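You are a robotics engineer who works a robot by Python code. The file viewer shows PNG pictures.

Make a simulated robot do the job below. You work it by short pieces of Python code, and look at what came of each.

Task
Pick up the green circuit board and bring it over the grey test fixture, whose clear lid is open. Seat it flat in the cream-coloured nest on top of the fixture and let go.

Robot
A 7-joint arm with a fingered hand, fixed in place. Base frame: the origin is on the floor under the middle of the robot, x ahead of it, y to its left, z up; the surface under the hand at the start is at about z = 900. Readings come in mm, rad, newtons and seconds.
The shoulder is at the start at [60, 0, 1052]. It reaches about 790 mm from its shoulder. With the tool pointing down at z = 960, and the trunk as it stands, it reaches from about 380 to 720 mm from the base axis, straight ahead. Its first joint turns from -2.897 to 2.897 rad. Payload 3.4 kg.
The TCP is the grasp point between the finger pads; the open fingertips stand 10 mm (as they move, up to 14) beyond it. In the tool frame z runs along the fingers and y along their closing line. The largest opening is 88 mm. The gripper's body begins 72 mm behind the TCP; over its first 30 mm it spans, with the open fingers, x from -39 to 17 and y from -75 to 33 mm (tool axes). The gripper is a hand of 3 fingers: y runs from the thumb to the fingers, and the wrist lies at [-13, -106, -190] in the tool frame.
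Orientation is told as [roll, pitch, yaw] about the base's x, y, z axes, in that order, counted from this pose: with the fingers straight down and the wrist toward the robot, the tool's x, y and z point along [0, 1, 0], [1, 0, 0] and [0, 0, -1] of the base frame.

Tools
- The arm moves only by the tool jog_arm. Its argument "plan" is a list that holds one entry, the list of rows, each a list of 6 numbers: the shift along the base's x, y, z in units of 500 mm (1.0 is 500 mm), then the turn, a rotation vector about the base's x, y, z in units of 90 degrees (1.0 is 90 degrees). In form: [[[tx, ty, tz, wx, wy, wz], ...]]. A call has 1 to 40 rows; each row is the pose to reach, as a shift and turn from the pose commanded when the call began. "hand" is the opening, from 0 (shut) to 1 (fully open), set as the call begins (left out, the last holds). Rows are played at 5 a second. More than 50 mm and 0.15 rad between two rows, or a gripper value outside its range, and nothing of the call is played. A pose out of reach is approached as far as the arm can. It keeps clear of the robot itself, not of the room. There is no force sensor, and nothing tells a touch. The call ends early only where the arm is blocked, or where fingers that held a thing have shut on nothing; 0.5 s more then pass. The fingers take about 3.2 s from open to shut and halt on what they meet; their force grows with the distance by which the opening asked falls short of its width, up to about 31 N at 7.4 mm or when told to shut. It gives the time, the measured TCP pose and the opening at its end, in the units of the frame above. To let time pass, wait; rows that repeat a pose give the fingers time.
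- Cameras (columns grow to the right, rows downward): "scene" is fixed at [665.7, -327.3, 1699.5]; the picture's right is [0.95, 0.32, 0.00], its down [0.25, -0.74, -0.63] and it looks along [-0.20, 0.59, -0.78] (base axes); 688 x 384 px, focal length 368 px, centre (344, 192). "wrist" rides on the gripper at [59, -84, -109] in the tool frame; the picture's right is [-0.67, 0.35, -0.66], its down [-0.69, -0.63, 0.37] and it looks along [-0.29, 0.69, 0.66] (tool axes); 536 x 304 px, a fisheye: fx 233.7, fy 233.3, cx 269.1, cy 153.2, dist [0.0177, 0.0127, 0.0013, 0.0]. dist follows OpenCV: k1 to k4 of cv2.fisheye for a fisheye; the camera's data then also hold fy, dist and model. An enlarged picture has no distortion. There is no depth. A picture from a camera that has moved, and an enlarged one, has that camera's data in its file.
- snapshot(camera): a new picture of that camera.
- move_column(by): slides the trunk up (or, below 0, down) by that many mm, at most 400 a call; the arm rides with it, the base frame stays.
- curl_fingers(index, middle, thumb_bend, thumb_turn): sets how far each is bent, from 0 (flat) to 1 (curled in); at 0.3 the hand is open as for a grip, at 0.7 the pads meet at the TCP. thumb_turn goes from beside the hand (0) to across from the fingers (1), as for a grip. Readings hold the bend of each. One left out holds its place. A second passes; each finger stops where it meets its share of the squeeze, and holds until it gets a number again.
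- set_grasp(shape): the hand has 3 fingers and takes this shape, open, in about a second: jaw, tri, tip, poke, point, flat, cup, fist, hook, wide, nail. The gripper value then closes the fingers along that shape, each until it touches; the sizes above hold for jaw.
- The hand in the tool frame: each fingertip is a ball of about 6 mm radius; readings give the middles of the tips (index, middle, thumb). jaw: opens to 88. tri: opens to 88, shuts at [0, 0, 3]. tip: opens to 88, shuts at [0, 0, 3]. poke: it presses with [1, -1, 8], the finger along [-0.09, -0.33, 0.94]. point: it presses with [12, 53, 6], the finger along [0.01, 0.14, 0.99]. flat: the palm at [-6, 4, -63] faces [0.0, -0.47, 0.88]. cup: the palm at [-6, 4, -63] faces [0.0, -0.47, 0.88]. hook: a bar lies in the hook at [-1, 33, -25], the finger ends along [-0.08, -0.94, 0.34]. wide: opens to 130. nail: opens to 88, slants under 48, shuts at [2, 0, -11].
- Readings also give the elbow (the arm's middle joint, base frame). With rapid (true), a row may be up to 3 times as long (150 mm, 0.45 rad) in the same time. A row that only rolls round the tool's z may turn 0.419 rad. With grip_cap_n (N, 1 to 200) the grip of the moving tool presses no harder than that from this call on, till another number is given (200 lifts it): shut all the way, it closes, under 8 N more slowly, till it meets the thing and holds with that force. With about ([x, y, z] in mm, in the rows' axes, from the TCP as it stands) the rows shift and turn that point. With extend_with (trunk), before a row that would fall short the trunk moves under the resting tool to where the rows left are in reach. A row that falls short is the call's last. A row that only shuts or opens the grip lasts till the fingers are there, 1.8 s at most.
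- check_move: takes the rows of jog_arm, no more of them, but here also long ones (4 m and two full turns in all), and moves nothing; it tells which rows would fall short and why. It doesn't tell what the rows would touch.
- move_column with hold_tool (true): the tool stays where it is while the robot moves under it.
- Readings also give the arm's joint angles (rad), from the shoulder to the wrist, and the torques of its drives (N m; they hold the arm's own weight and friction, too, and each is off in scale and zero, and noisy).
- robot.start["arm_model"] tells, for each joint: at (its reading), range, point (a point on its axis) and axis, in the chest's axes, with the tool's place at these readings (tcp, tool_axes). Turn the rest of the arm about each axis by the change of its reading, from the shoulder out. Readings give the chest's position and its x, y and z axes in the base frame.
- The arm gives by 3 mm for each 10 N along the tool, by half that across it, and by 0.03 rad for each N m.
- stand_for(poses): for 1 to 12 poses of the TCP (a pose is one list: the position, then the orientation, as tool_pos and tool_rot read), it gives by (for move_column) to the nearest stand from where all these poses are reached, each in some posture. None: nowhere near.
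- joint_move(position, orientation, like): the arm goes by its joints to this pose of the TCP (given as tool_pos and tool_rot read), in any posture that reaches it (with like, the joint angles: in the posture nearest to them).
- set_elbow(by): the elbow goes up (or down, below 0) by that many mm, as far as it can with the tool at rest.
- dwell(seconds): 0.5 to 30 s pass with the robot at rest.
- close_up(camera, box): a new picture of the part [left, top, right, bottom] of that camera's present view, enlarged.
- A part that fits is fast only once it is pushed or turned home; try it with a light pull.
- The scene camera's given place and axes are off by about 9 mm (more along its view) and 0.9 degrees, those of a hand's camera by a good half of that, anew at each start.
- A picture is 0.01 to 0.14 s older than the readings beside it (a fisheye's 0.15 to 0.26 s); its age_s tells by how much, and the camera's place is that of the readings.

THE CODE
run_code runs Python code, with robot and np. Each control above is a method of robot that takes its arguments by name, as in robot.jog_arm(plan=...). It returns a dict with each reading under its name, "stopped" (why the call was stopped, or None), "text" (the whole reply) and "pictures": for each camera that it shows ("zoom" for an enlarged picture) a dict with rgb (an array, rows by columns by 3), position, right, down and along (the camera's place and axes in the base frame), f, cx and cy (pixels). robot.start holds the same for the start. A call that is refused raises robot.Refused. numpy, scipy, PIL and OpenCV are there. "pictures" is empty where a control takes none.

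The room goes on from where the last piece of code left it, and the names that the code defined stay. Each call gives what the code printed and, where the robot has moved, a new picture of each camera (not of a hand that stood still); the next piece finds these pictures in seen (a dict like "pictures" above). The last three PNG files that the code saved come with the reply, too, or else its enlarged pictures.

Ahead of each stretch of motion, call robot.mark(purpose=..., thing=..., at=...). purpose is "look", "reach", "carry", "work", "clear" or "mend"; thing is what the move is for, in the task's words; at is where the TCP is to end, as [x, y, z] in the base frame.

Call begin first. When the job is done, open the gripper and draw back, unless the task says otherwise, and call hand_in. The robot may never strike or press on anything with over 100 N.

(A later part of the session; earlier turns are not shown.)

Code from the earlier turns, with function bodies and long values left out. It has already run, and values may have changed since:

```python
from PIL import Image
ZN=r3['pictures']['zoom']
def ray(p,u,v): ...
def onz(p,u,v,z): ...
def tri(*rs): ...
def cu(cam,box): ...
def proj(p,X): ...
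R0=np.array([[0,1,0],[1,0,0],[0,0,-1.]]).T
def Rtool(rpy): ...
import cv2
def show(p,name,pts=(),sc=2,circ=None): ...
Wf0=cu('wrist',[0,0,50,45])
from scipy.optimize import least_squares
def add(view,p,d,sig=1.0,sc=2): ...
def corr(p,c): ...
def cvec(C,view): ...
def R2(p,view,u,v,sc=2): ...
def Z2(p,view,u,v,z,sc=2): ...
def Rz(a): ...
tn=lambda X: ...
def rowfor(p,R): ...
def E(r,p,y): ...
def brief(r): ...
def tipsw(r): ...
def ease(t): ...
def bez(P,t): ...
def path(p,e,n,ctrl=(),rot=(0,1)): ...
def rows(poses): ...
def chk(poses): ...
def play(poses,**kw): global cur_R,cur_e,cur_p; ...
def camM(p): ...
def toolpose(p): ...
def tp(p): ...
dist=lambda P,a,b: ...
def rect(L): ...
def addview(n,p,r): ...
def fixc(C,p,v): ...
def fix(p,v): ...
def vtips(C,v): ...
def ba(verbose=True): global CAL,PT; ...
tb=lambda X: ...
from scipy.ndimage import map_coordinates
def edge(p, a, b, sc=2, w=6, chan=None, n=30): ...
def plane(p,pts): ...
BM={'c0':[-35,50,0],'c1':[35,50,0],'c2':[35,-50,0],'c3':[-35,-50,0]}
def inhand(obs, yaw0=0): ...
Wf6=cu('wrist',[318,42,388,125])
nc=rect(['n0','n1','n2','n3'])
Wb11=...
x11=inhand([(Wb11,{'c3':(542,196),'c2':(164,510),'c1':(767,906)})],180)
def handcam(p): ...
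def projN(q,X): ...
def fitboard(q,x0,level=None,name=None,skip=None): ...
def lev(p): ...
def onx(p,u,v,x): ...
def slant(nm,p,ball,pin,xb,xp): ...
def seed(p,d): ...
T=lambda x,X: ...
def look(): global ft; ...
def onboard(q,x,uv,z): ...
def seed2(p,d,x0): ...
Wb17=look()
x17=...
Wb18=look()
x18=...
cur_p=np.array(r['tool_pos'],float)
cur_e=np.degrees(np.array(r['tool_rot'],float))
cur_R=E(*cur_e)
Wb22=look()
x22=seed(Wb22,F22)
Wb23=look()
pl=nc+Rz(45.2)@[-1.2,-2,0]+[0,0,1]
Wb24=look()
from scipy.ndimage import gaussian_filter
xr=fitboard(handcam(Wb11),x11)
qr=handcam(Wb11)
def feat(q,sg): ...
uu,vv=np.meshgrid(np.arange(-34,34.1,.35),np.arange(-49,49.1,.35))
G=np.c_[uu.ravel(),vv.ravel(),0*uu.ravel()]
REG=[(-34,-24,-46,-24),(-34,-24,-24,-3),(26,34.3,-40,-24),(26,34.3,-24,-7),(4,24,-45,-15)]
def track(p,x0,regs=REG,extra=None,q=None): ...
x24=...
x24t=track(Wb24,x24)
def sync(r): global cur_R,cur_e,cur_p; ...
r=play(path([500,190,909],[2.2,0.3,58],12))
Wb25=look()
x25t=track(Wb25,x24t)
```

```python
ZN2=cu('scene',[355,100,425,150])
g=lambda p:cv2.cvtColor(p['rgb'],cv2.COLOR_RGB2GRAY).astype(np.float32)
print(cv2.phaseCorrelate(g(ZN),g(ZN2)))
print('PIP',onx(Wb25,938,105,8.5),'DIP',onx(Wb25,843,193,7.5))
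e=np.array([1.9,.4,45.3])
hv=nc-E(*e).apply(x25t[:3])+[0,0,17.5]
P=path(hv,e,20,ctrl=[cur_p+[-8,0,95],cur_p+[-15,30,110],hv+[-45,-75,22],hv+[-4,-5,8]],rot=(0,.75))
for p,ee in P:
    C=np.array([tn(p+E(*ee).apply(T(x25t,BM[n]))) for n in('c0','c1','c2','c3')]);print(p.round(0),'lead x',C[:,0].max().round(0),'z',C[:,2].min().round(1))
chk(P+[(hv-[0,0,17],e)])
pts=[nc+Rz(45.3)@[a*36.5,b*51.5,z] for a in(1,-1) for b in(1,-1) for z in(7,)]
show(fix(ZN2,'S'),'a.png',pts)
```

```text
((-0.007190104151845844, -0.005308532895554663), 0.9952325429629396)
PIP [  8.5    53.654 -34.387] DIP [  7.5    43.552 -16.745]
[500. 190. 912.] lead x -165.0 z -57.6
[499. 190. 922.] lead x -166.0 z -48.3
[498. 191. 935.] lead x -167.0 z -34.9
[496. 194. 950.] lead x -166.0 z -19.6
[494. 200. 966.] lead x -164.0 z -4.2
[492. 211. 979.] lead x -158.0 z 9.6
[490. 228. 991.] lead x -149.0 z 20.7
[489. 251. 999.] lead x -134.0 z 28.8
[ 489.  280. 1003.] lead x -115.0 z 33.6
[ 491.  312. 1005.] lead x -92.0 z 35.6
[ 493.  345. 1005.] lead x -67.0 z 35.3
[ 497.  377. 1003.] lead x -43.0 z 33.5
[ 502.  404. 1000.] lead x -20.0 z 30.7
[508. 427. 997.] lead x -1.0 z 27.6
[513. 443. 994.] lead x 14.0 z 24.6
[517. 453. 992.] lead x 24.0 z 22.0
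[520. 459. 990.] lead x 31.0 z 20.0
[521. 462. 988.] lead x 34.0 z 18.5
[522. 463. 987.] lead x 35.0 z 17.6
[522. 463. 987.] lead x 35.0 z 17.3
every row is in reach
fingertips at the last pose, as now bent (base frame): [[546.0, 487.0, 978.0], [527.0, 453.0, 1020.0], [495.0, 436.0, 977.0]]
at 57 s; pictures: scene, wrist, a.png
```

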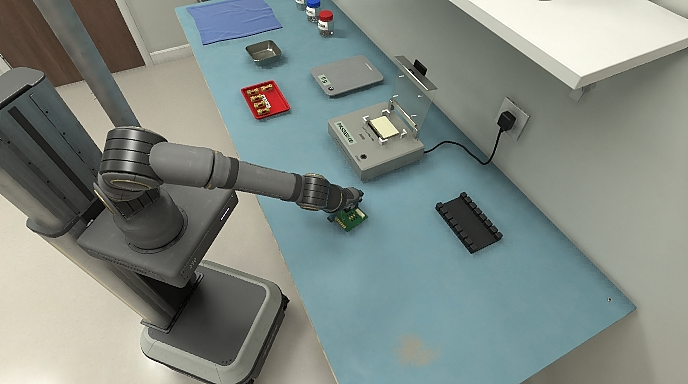

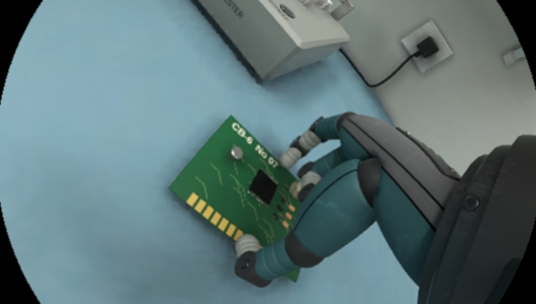

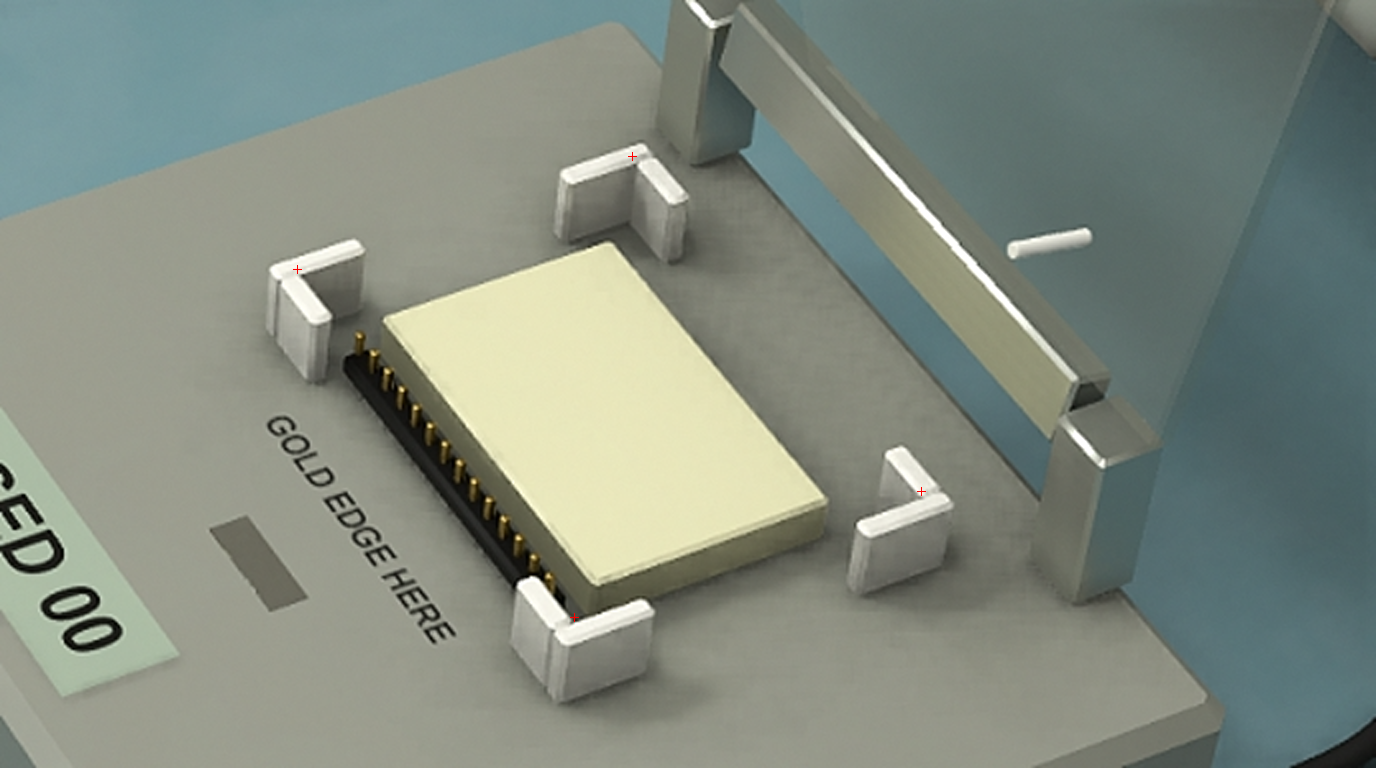

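```python
Zh=cu('scene',[320,180,380,238]);show(Zh,'a.png')
Wh=cu('wrist',[275,108,345,178]);show(Wh,'b.png')
print('bar top front R',tn(tri(R2(ZN,'S',1076,381),R2(Wf0,'W0',307,367),R2(Wf6,'W6',960,878))[0]),tri(R2(ZN,'S',1076,381),R2(Wf0,'W0',307,367),R2(Wf6,'W6',960,878))[1])
X,ee=tri(R2(ZN,'S',720,66),R2(Wf6,'W6',626,459));print('bar bottom front L',tn(X),ee)
X,ee=tri(R2(ZN,'S',738,8),R2(Wf6,'W6',696,419));print('bar top front L',tn(X),ee)
```

```text
bar top front R [ 60.942 -58.849  30.107] [0.2, 0.7, 0.5]
bar bottom front L [58.712 58.034 16.006] [0.0, 0.0]
bar top front L [61.188 58.402 28.746] [0.1, 0.1]
at 57 s; pictures: a.png, b.png
```

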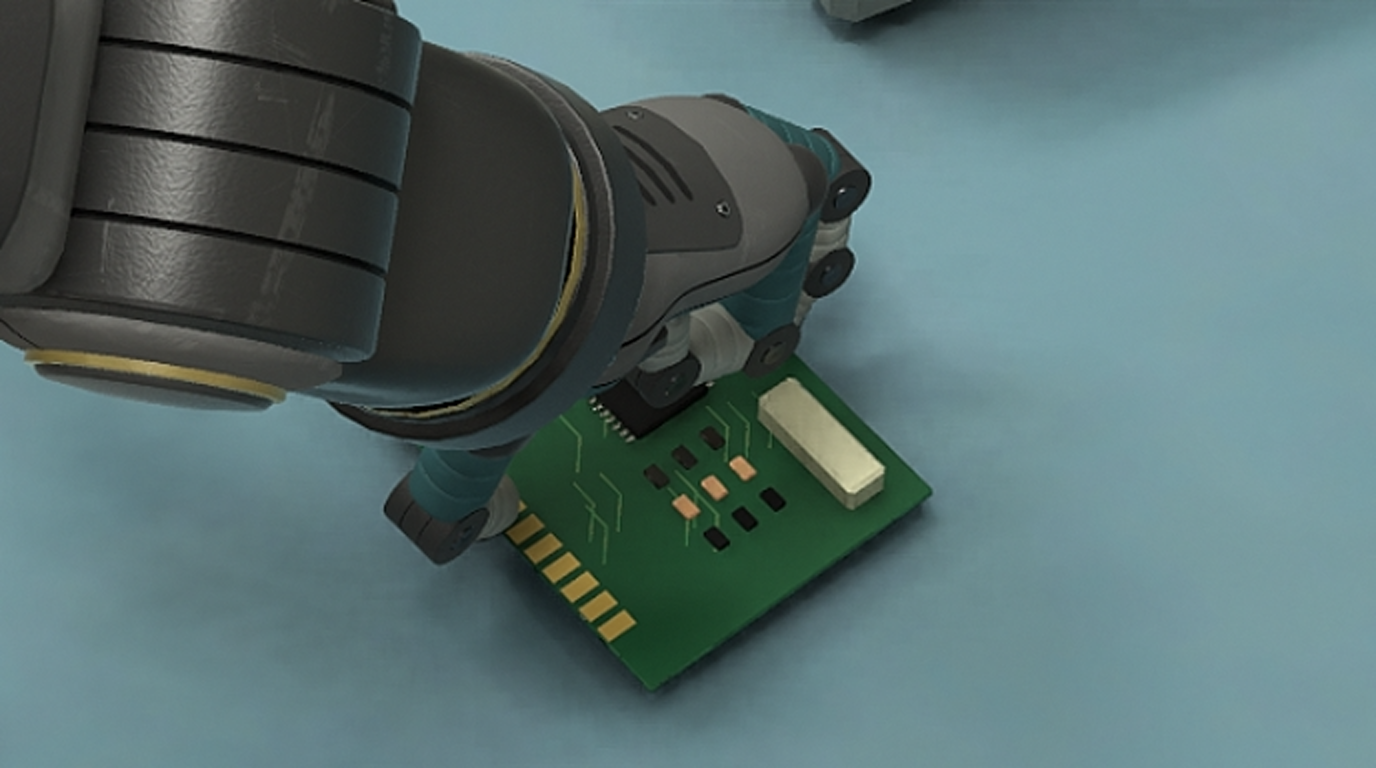

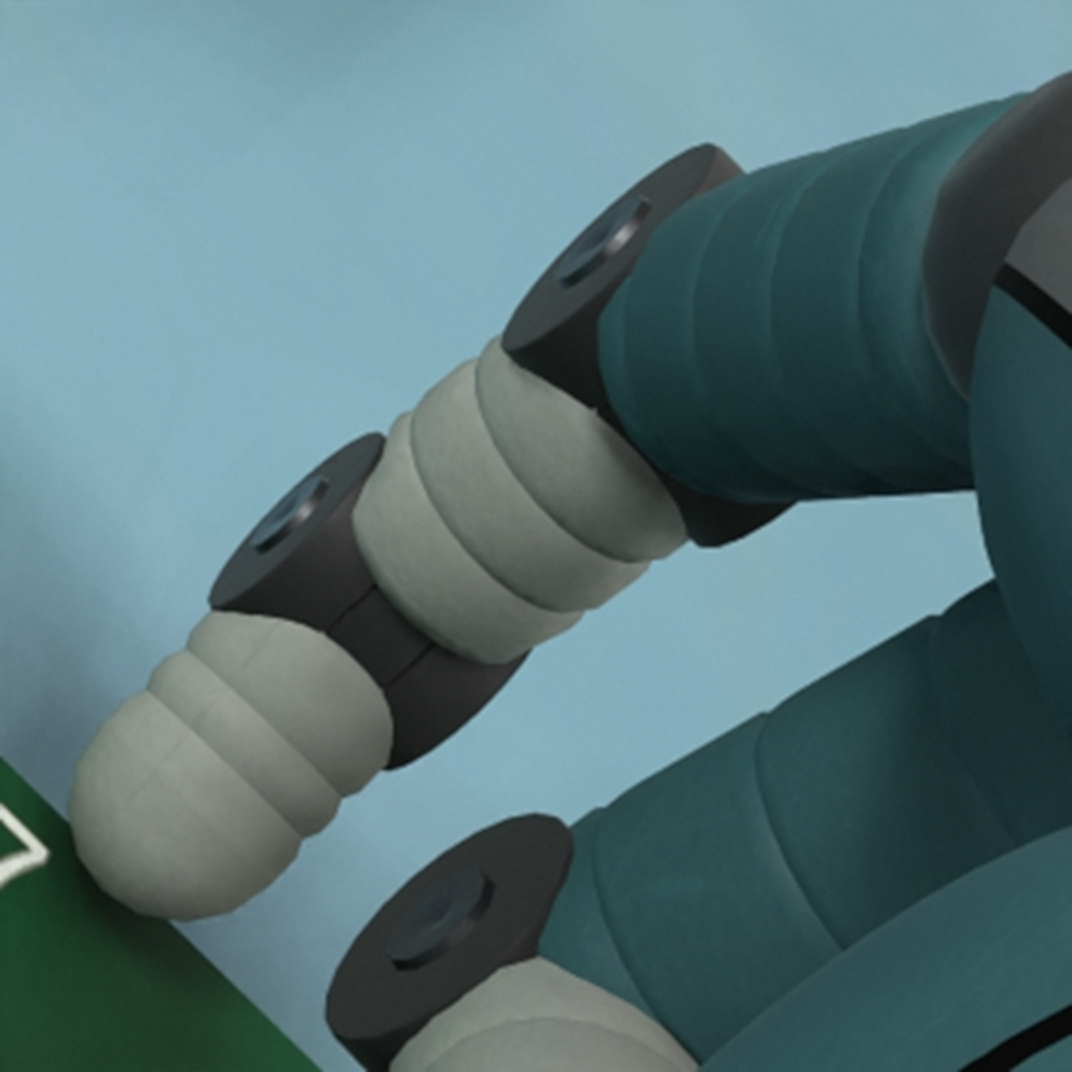

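```python
t25,Rt25=toolpose(Wb25);H=Rt25@R0.T;qs=fix(Zh,'S');h2=lambda uv:(np.array(uv,float)+.5)/2-.5
so=least_squares(lambda t:np.r_[np.concatenate([projN(qs,t+H@T(x25t,BM[n]))-h2(uv) for n,uv in {'c0':(933,490),'c1':(651,688)}.items()]),(t-(t25+r['tool_pos'])/2)*.7],t25);tS=so.x;print(tS,t25,so.fun.round(1))
qw=handcam(Wh)
for nm,a,b,w in [('PIP',(600,240),(845,196),7.5),('DIP',(286,512),(829,274),6.5)]:
    so=least_squares(lambda X:np.r_[(projN(qw,X+[0,w,0])-h2(a))/3,projN(qs,tS+H@(X-[0,w,0]))-h2(b)],[50,0,30]);print(nm,so.x,so.fun.round(1))
    if nm=='PIP': pip=so.x
if pip[0]<54:
    robot.mark(purpose='carry',thing='green circuit board',at=[float(hv[0]),float(hv[1]),971.5])
    r=play(P);sync(r)
    Wb26=cu('wrist',[120,85,335,300]);show(Wb26,'a.png');x26=track(Wb26,x25t)
    Z26=cu('scene',[352,100,418,152]);show(Z26,'b.png')
```

```text
[498.776 187.922 910.048] [498.296 188.523 909.997] [ 0.3 -0.1 -0.2  0.  -0.3 -0.3 -0.2]
PIP [47.707  4.005 38.396] [ 0.3 -1.6 -0.2  2.3]
DIP [44.609  1.937 17.266] [ 0.1 -0.5 -0.1  0.7]
{'stopped': None, 'time': 62.3, 'tool_pos': [521.4, 460.9, 988.8], 'tool_rot': [0.029, 0.006, 0.792], 'gripper_width': 56.2, 'bend': [0.47, 1.0, 0.38, 1.0], 'fingertips': [[1.2, 35.5, -7.4], [-7.9, -1.5, -48.8], [2.1, -35.9, -6.1]], 'joint angles': [-0.616, 0.995, 0.368, 0.679, -0.318, 0.86, 0.068], 'joint torques': [0.15, -10.34, 1.5, -4.53, 0.12, -0.36, 0.09], 'chest position': [-0.5, 1.0, 1051.4]}
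cmd [522.253 463.026 987.01 ] [ 1.9  0.4 45.3]
track centre [0.83 2.67 0.23] rpy [  1.77   0.43 179.79] rms 0.058
at 62 s; pictures: scene, wrist, a.png, b.png
```

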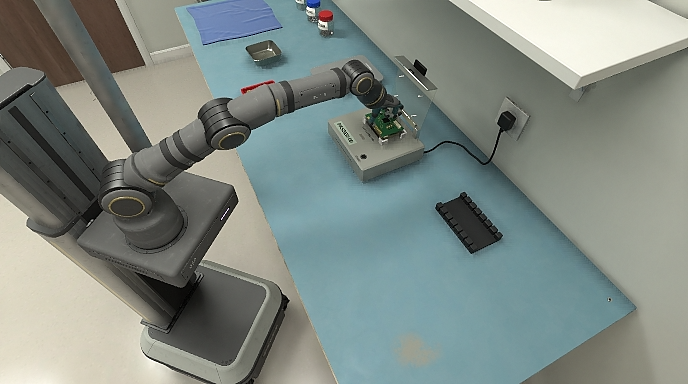

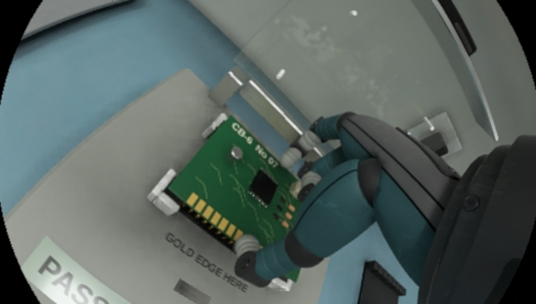

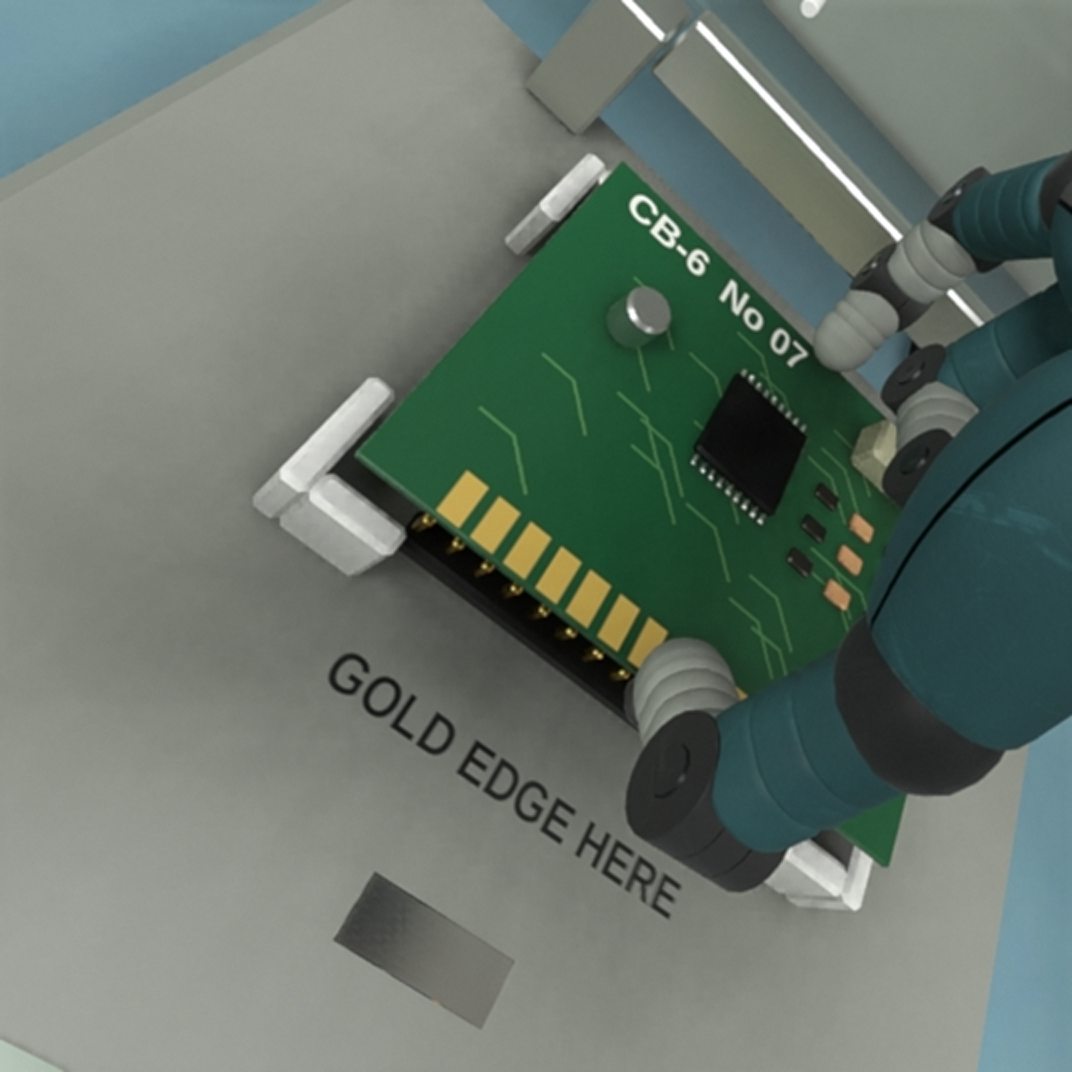

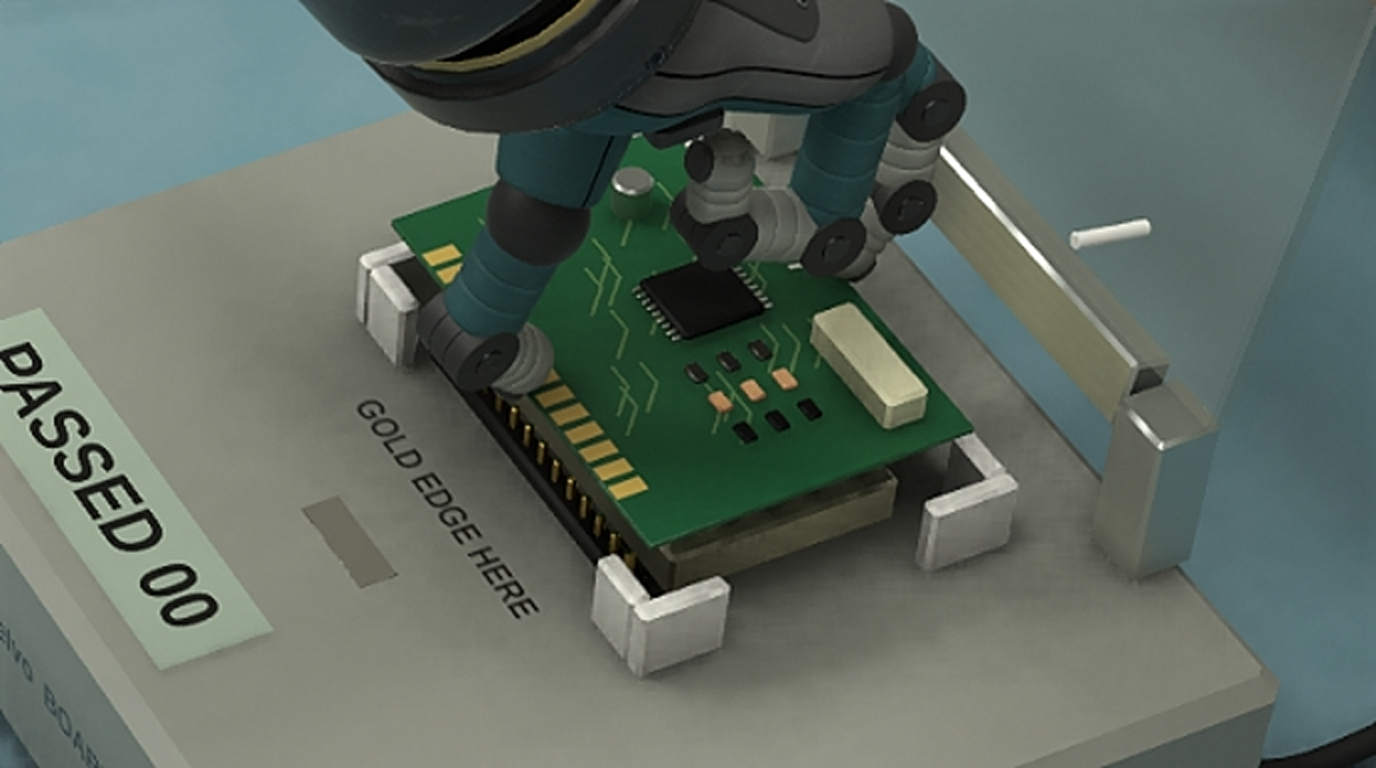

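```python
Wk1=cu('wrist',[138,162,194,220]);show(Wk1,'a.png')
Wk2=cu('wrist',[190,95,246,151]);show(Wk2,'b.png')
Wk3=cu('wrist',[255,248,311,304]);show(Wk3,'c.png')
```

```text
at 62 s; pictures: a.png, b.png, c.png
```

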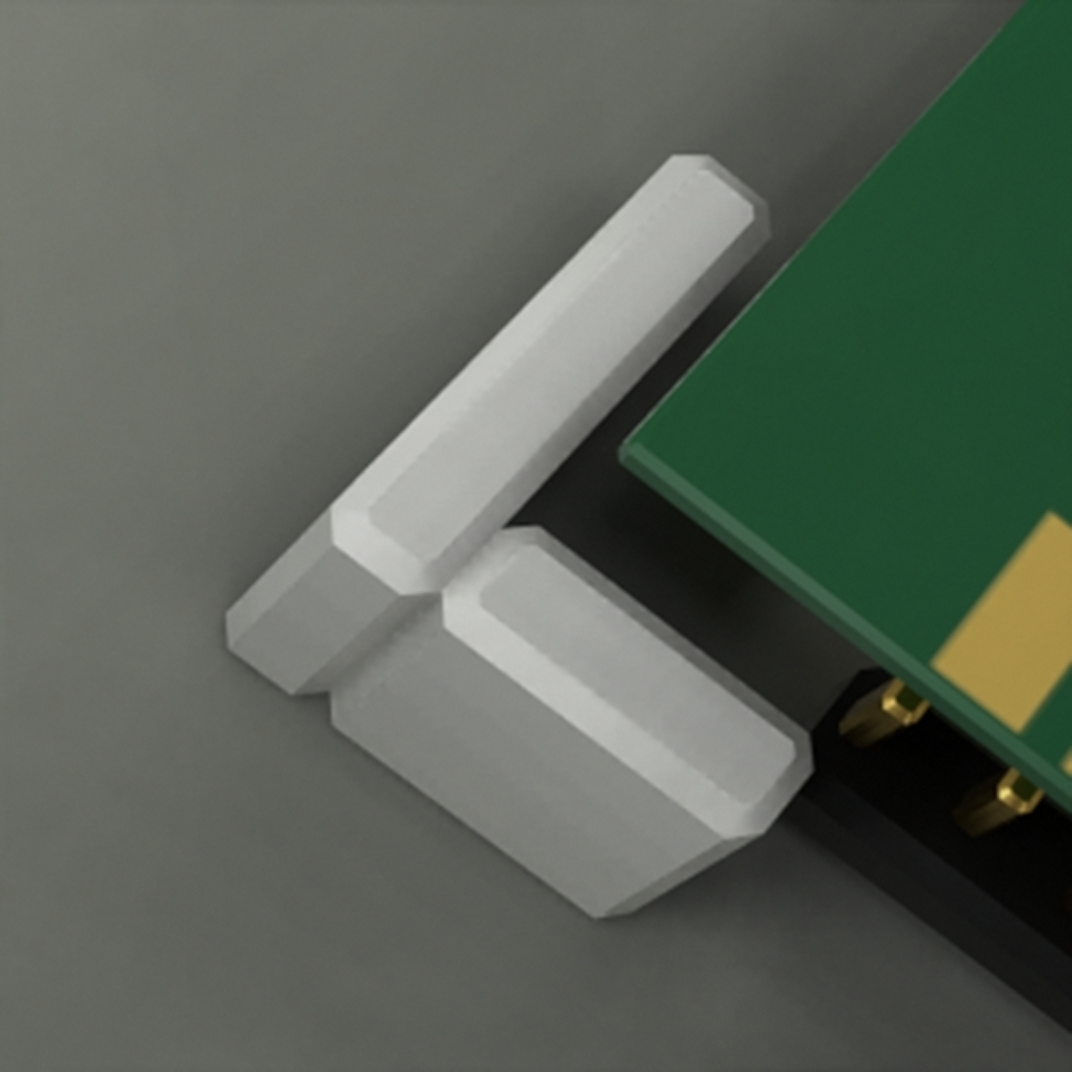

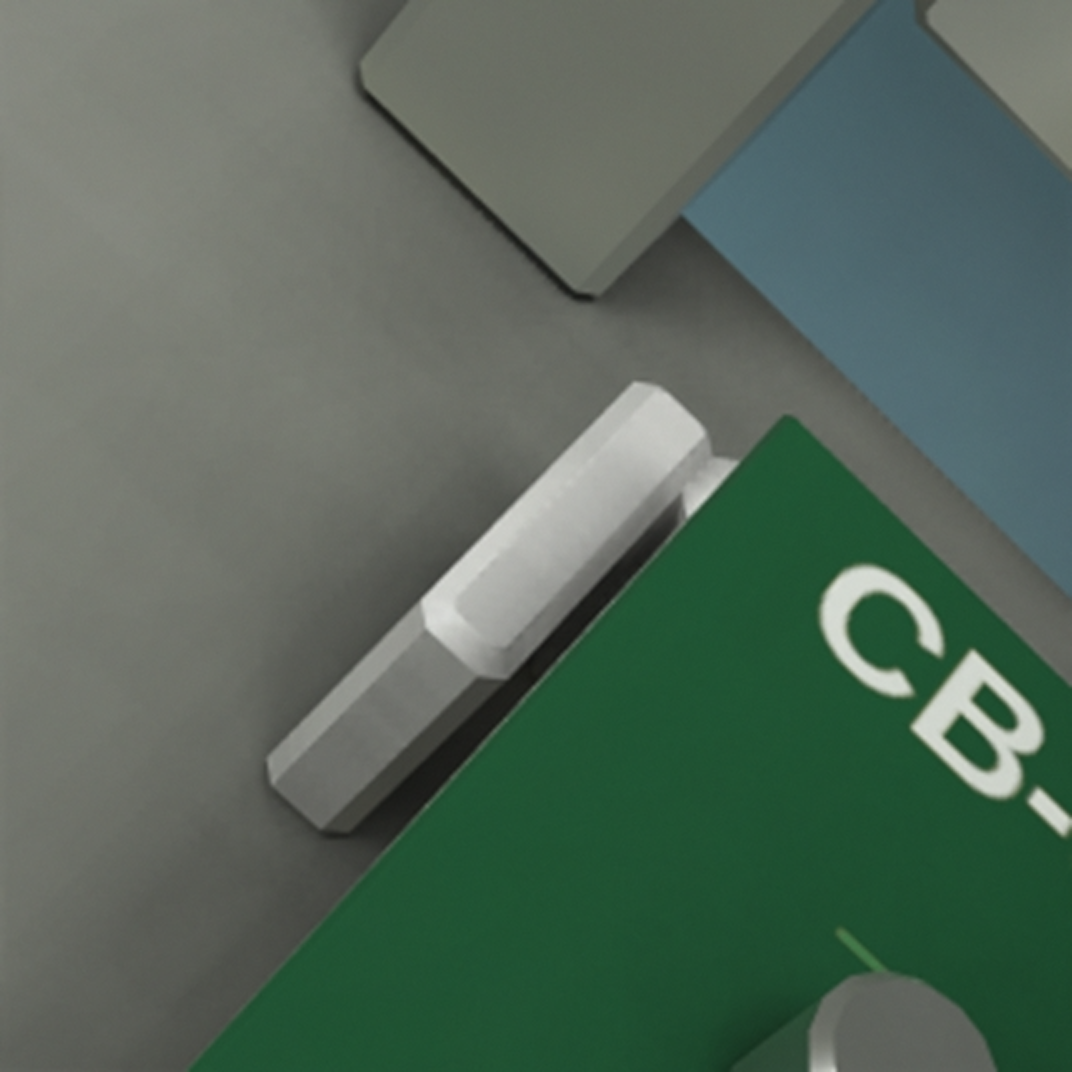

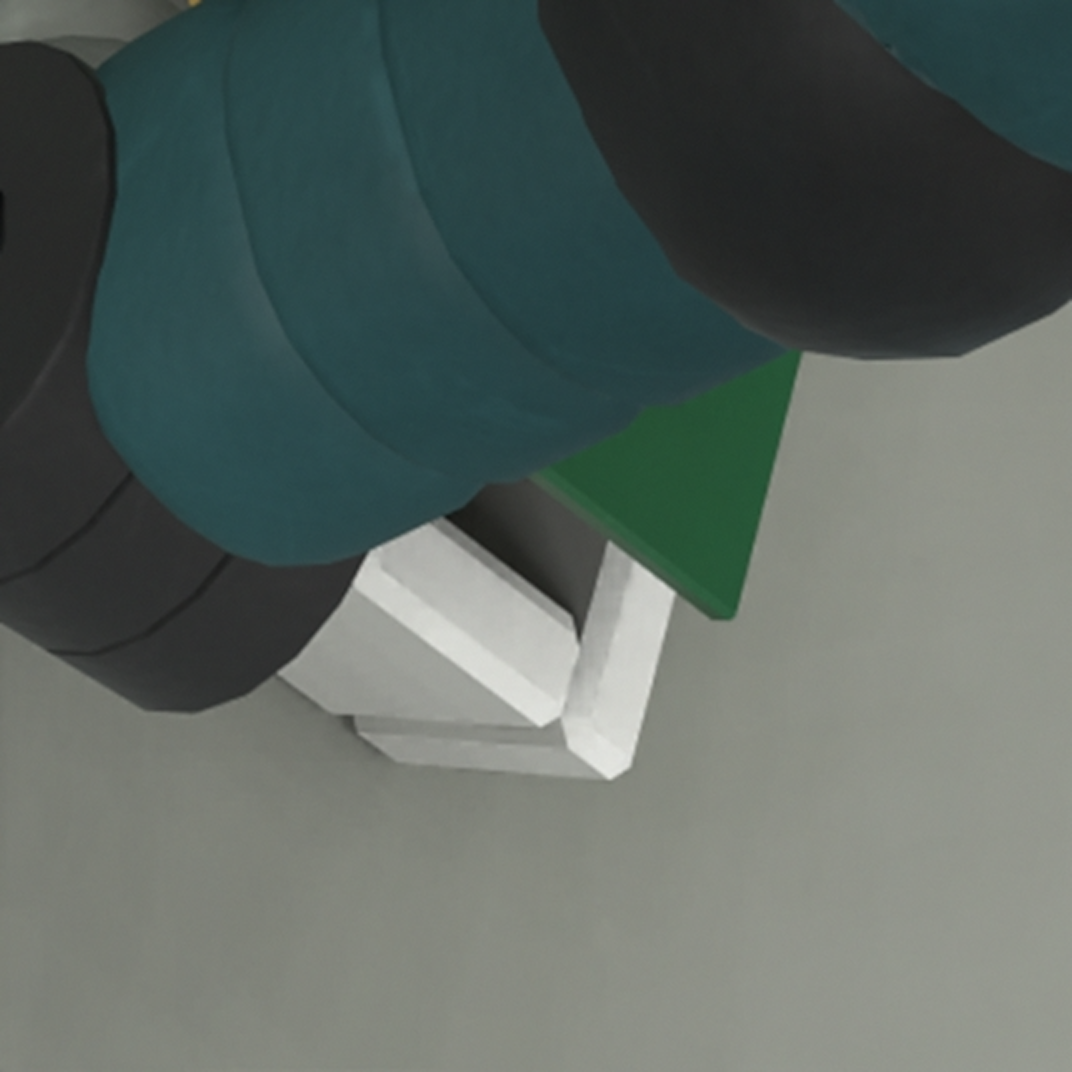

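```python
def bp(k,sx,sy,m):
    a,b,t,c,L,h=m
    return np.array({'so':(a+t-c,b+t/2,h),'si':(a-L+c,b+t/2,h),'lc':(a+t/2,b-c,h),'lf':(a+t/2,b-L+c,h),'sob':(a+t,b+t/2,c*.7),'sib':(a-L,b+t/2,c*.7),
      'lcb':(a+t,b-c,c*.7),'lfb':(a+t,b-L+c,c*.7),'lct':(a+t,b-c,h-c),'lft':(a+t,b-L+c,h-c)}[k])*[sx,sy,1]
SO=[('so',-1,1,277,270),('si',-1,1,357,245),('lc',-1,1,291,281),('lf',-1,1,321,317),('si',1,1,567,176),('so',1,1,646,150),('lc',1,1,647,163),('lf',1,1,680,198),('lf',1,-1,895,453),('lc',1,-1,930,490),('si',1,-1,863,530),('so',1,-1,948,500),('lf',-1,-1,527,582),('lc',-1,-1,560,621),('so',-1,-1,562,636),('si',-1,-1,649,605)]
WO=[(Wk1,[('so',-1,1,393,541),('si',-1,1,732,190),('lc',-1,1,502,575),('lf',-1,1,773,784),('sob',-1,1,261,671),('lcb',-1,1,333,721),('lfb',-1,1,595,917),('lct',-1,1,444,622),('lft',-1,1,727,836)]),
 (Wk2,[('si',1,1,474,632),('so',1,1,682,408),('sib',1,1,297,806)]),(Wk3,[('so',-1,-1,620,744),('lc',-1,-1,570,680)])]
WB=[(Wk1,'c2',(630,441)),(Wk2,'c3',(789,410)),(Wk3,'c1',(736,618)),(Wb26,'cap',(648,311)),(Wb26,'g13',(463,500))]
SB={'c2':(391,220),'c1':(652,544),'c0':(974,430),'cap':(632,181)}
qN=fix(ZN,'S');q26=fix(Z26,'S');HC={id(p):handcam(p) for p in(Wk1,Wk2,Wk3,Wb26)}
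t26,e26=tp(Wb26)
def f(z):
    F,m,Hd,B=z[:4],z[4:10],z[10:16],z[16:22];o=[]
    W=lambda X:F[:3]+Rz(F[3])@X;Hi=E(*Hd[3:]).inv()
    for k,sx,sy,u,v in SO: o+=list((projN(qN,W(bp(k,sx,sy,m)))-h2((u,v)))/.8)
    for p,L in WO:
        for k,sx,sy,u,v in L: o+=list((projN(HC[id(p)],Hi.apply(W(bp(k,sx,sy,m))-Hd[:3]))-h2((u,v)))/1.5)
    for p,n,uv in WB: o+=list((projN(HC[id(p)],T(B,BM[n]))-h2(uv))/1.2)
    for n,uv in SB.items(): o+=list((projN(q26,T(Hd,T(B,BM[n])))-h2(uv))/.6)
    o+=list((B-x26)/.3)+[(F[2]-959.9)/.5]+list((Hd[3:]-e26)/.5)
    return np.array(o)
so=least_squares(f,np.r_[nc[:2],960,45.3,36.5,51.5,4,1,14,16,t26,e26,x26]);z=so.x
FX,MB,Hd,B=z[:4],z[4:10],z[10:16],z[16:22]
print('fixture',FX,'a b t c L h',MB,'\nhand',Hd,t26,e26,'\nboard',B,'max res',np.abs(so.fun).max(),'rms',so.fun.std())
def infix(Hd,B):
    C={n:Rz(-FX[3])@(T(Hd,T(B,BM[n]))-FX[:3]) for n in('c0','c1','c2','c3')}
    for n in C: print(n,C[n].round(2))
    c=np.mean(list(C.values()),0);ee=(E(0,0,-FX[3])*E(*Hd[3:])*E(*B[3:])*E(0,0,180)).as_euler('xyz',degrees=True);print('centre',c.round(2),'rpy',ee.round(2));return c,ee
c26,ee26=infix(Hd,B)
```

```text
fixture [521.382 465.322 959.78   44.965] a b t c L h [36.074 51.792  4.698  0.952 13.937 16.121] 
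hand [520.68  462.584 986.707   1.888   0.694  45.379] [520.441 463.803 988.068] [ 1.808  0.222 45.337] 
board [  0.671   2.647   0.323   1.749   0.576 179.922] max res 4.225606425243238 rms 1.2065866025674952
c0 [ 33.5  -48.61  27.13]
c1 [-36.5  -48.99  27.28]
c2 [-37.05  51.    27.52]
c3 [32.95 51.39 27.37]
centre [-1.78  1.2  27.33] rpy [0.14 0.12 0.32]
at 62 s; pictures: none, as the robot has not moved
```

```python
print(so.fun.round(1))
d=Rz(FX[3])@[-c26[0],-c26[1],-7.7]
r=play(path(cur_p+d,cur_e-[0,0,.3],4,ctrl=[cur_p+d*[1,1,.3]]));sync(r)
Wb27=cu('wrist',[120,85,335,300]);x27=track(Wb27,x26)
Z27=cu('scene',[352,100,418,152]);show(Z27,'a.png')
Wk1b=cu('wrist',[138,162,194,220]);Wk2b=cu('wrist',[195,92,251,148]);Wk3b=cu('wrist',[258,248,314,304])
show(Wk1b,'b.png')
Image.fromarray(np.hstack([Wk2b['rgb'],Wk3b['rgb']])).save('c.png')
```

```text
[ 0.6 -0.2 -0.6 -0.7  1.1 -1.8  1.4  0.1  0.8 -1.6 -1.3 -1.  -0.4 -1.4
 -1.   0.1 -0.5 -1.3 -0.4  1.3  2.4 -0.5 -1.5  0.7  1.1 -1.2  1.3  1.2
  1.6  0.7 -1.9  1.9 -0.7 -1.4 -4.2  1.4 -0.4 -2.8  3.1 -0.6 -0.9 -1.3
  0.3  0.6  1.7  1.  -0.1  1.6  0.8  2.1  1.  -1.4  0.3  1.5 -0.   0.8
 -2.6  1.7  0.4 -1.3 -0.3 -0.2  0.1 -0.   0.9 -0.9  0.8 -0.7 -0.   0.1
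 -0.4 -0.3 -1.5  1.3 -0.6  0.2  0.4  1.2 -0.5 -0.1  0.3 -0.1  0.5  0.4
 -0.2  0.2  0.9  0.1]
{'stopped': None, 'time': 63.5, 'tool_pos': [522.4, 461.0, 981.9], 'tool_rot': [0.029, 0.004, 0.792], 'gripper_width': 56.2, 'bend': [0.47, 1.0, 0.38, 1.0], 'fingertips': [[1.2, 35.5, -7.4], [-7.9, -1.5, -48.8], [2.1, -35.9, -6.1]], 'joint angles': [-0.611, 1.0, 0.367, 0.693, -0.318, 0.841, 0.068], 'joint torques': [0.3, -10.47, 1.11, -4.36, 0.07, -0.48, 0.16], 'chest position': [-0.6, 1.0, 1051.4]}
cmd [524.357 463.432 979.31 ] [ 1.9  0.4 45. ]
track centre [0.83 2.68 0.24] rpy [  1.77   0.42 179.79] rms 0.058
at 64 s; pictures: scene, wrist, a.png, b.png, c.png
```

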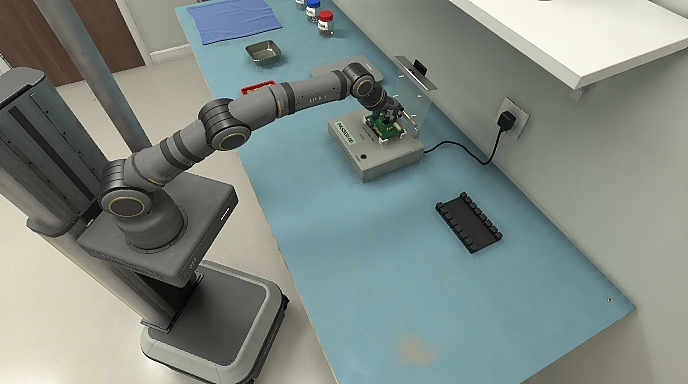

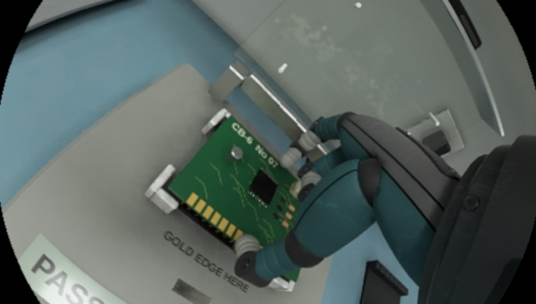

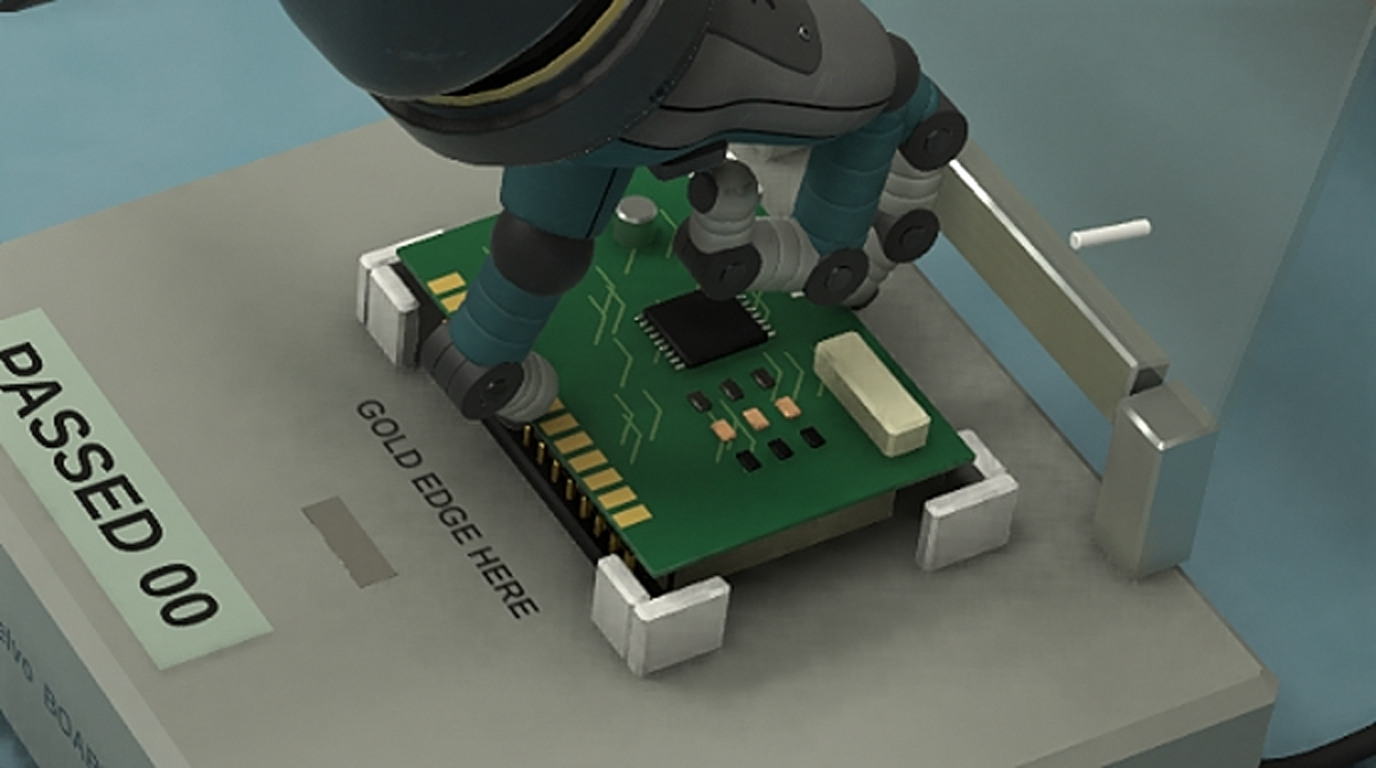

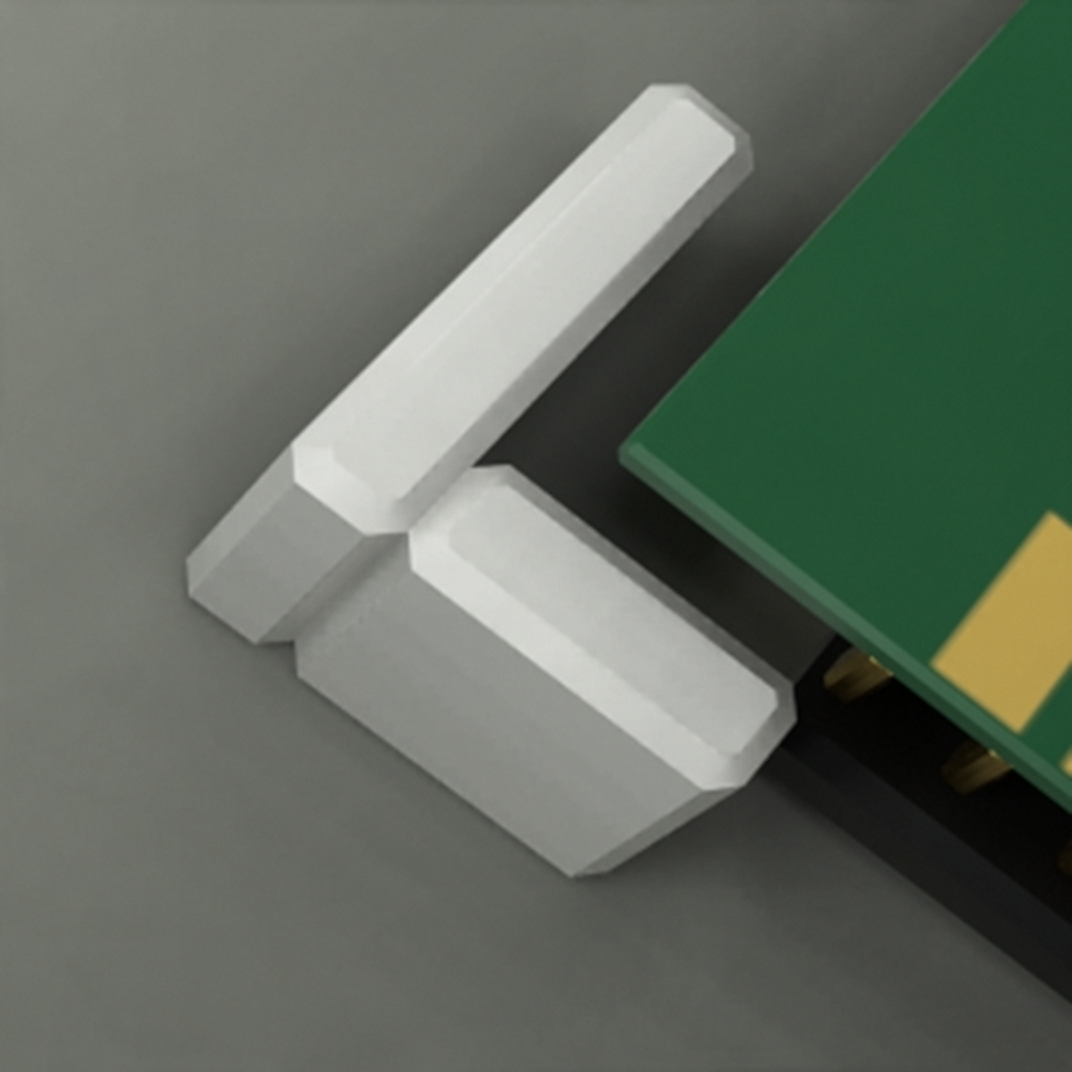

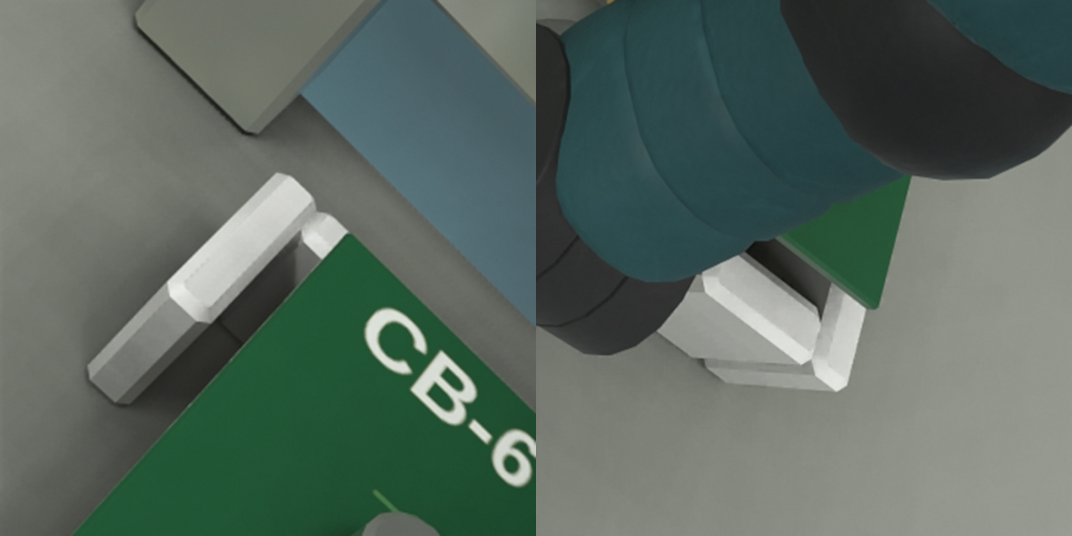

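```python
def bp(k,sx,sy,m):
    a,b,t,c,L,h,L2,o=m
    return np.array({'so':(a+t-c,b+t/2,h),'si':(a-L+c,b+t/2,h),'lc':(a+t/2,b+o-c,h),'lf':(a+t/2,b-L2+c,h),'sob':(a+t,b+t/2,c*.7),'sib':(a-L,b+t/2,c*.7),
      'lcb':(a+t,b+o-c,c*.7),'lfb':(a+t,b-L2+c,c*.7),'lct':(a+t,b+o-c,h-c),'lft':(a+t,b-L2+c,h-c),'sot1':(a+t,b+t-c,h-c),'sot2':(a+t,b+c,h-c)}[k])*[sx,sy,1]
WO[0][1].extend([('sot1',-1,1,333,543),('sot2',-1,1,401,594)]);WO[2][1].extend([('sot1',-1,-1,611,779),('sot2',-1,-1,569,745),('lct',-1,-1,541,725)])
WO2=[(Wk1b,[('so',-1,1,363,481),('si',-1,1,712,118),('lc',-1,1,472,515),('lf',-1,1,759,731),('sob',-1,1,223,619),('lcb',-1,1,298,674),('lfb',-1,1,570,877),('lct',-1,1,412,566),('lft',-1,1,706,790),('sot1',-1,1,295,481),('sot2',-1,1,366,533)]),
 (Wk2b,[('si',1,1,394,600),('so',1,1,598,374),('sib',1,1,204,783)]),(Wk3b,[('so',-1,-1,612,750),('lc',-1,-1,560,684),('sot1',-1,-1,604,784),('sot2',-1,-1,560,750),('lct',-1,-1,532,729)])]
WB2=[(Wk1b,'c2',(630,441)),(Wk2b,'c3',(699,462)),(Wk3b,'c1',(684,619))]
SB2={'c2':(396,251),'c1':(655,571),'c0':(976,458),'cap':(636,210)}
for p in(Wk1b,Wk2b,Wk3b): HC[id(p)]=handcam(p)
t27,e27=tp(Wb27)
def f(z):
    F,m,B=z[:4],z[4:12],z[12:18];o=[]
    W=lambda X:F[:3]+Rz(F[3])@X
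    for k,sx,sy,u,v in SO: o+=list((projN(qN,W(bp(k,sx,sy,m)))-h2((u,v)))/1.)
    for Hd,wo,wb,sb,ee in((z[18:24],WO,WB,SB,e26),(z[24:30],WO2,WB2,SB2,e27)):
        Hi=E(*Hd[3:]).inv()
        for p,L in wo:
            for k,sx,sy,u,v in L: o+=list((projN(HC[id(p)],Hi.apply(W(bp(k,sx,sy,m))-Hd[:3]))-h2((u,v)))/1.5)
        for p,n,uv in wb: o+=list((projN(HC[id(p)],T(B,BM[n]))-h2(uv))/1.2)
        for n,uv in sb.items(): o+=list((projN(q26,T(Hd,T(B,BM[n])))-h2(uv))/.6)
        o+=list((Hd[3:]-ee)/.5)
    o+=list((B-x26)/.3)+[(F[2]-959.9)/.5]
    return np.array(o)
so=least_squares(f,np.r_[FX,MB,14,0,B,Hd,Hd+np.r_[d,0,0,0]]);z=so.x
FX,MB8,B,Hd=z[:4],z[4:12],z[12:18],z[24:30]
print('fixture',FX,'a b t c L h L2 o',MB8,'\nhand',z[18:24],Hd,'\nboard',B,'max res',np.abs(so.fun).max(),'rms',so.fun.std())
c27,ee27=infix(Hd,B)
```

```text
fixture [521.233 465.909 959.572  45.079] a b t c L h L2 o [36.582 51.816  4.324  0.85  14.635 15.762 13.587 -0.159] 
hand [520.424 462.963 986.183   1.72    0.444  45.326] [522.686 462.127 980.995   1.572   0.124  45.296] 
board [  0.573   2.646   0.328   1.642   0.455 179.901] max res 3.318475241429572 rms 0.9418185834558184
c0 [ 34.   -51.    22.08]
c1 [-36.   -51.13  21.68]
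c2 [-36.18  48.87  21.56]
c3 [33.82 49.   21.96]
centre [-1.09 -1.06 21.82] rpy [-0.07 -0.33  0.11]
at 64 s; pictures: none, as the robot has not moved
```

```python
d=Rz(FX[3])@[.9,.9,-6.0]
r=play(path(cur_p+d,cur_e+[0,.2,0],4,ctrl=[cur_p+d*[1,1,.2]]));sync(r)
def look2():
    W=cu('wrist',[120,85,335,300]);x=track(W,x26)
    Z=cu('scene',[352,100,418,152]);show(Z,'a.png')
    K=[cu('wrist',[138,162,194,220]),cu('wrist',[195,92,251,148]),cu('wrist',[258,248,314,304])]
    show(K[0],'b.png');Image.fromarray(np.hstack([K[1]['rgb'],K[2]['rgb']])).save('c.png');return W,x,Z,K
Wb28,x28,Z28,K28=look2()
```

```text
{'stopped': None, 'time': 64.7, 'tool_pos': [522.3, 463.4, 974.8], 'tool_rot': [0.033, 0.015, 0.781], 'gripper_width': 56.2, 'bend': [0.47, 1.0, 0.38, 1.0], 'fingertips': [[1.2, 35.5, -7.4], [-7.9, -1.5, -48.8], [2.1, -35.9, -6.1]], 'joint angles': [-0.623, 1.026, 0.361, 0.661, -0.319, 0.853, 0.077], 'joint torques': [0.13, -10.35, 1.39, -4.16, 0.12, -0.49, 0.09], 'chest position': [-0.5, 1.1, 1051.4]}
cmd [524.355 464.705 973.31 ] [ 1.9  0.6 45. ]
track centre [0.84 2.67 0.23] rpy [  1.78   0.42 179.79] rms 0.058
at 65 s; pictures: scene, wrist, a.png, b.png, c.png
```

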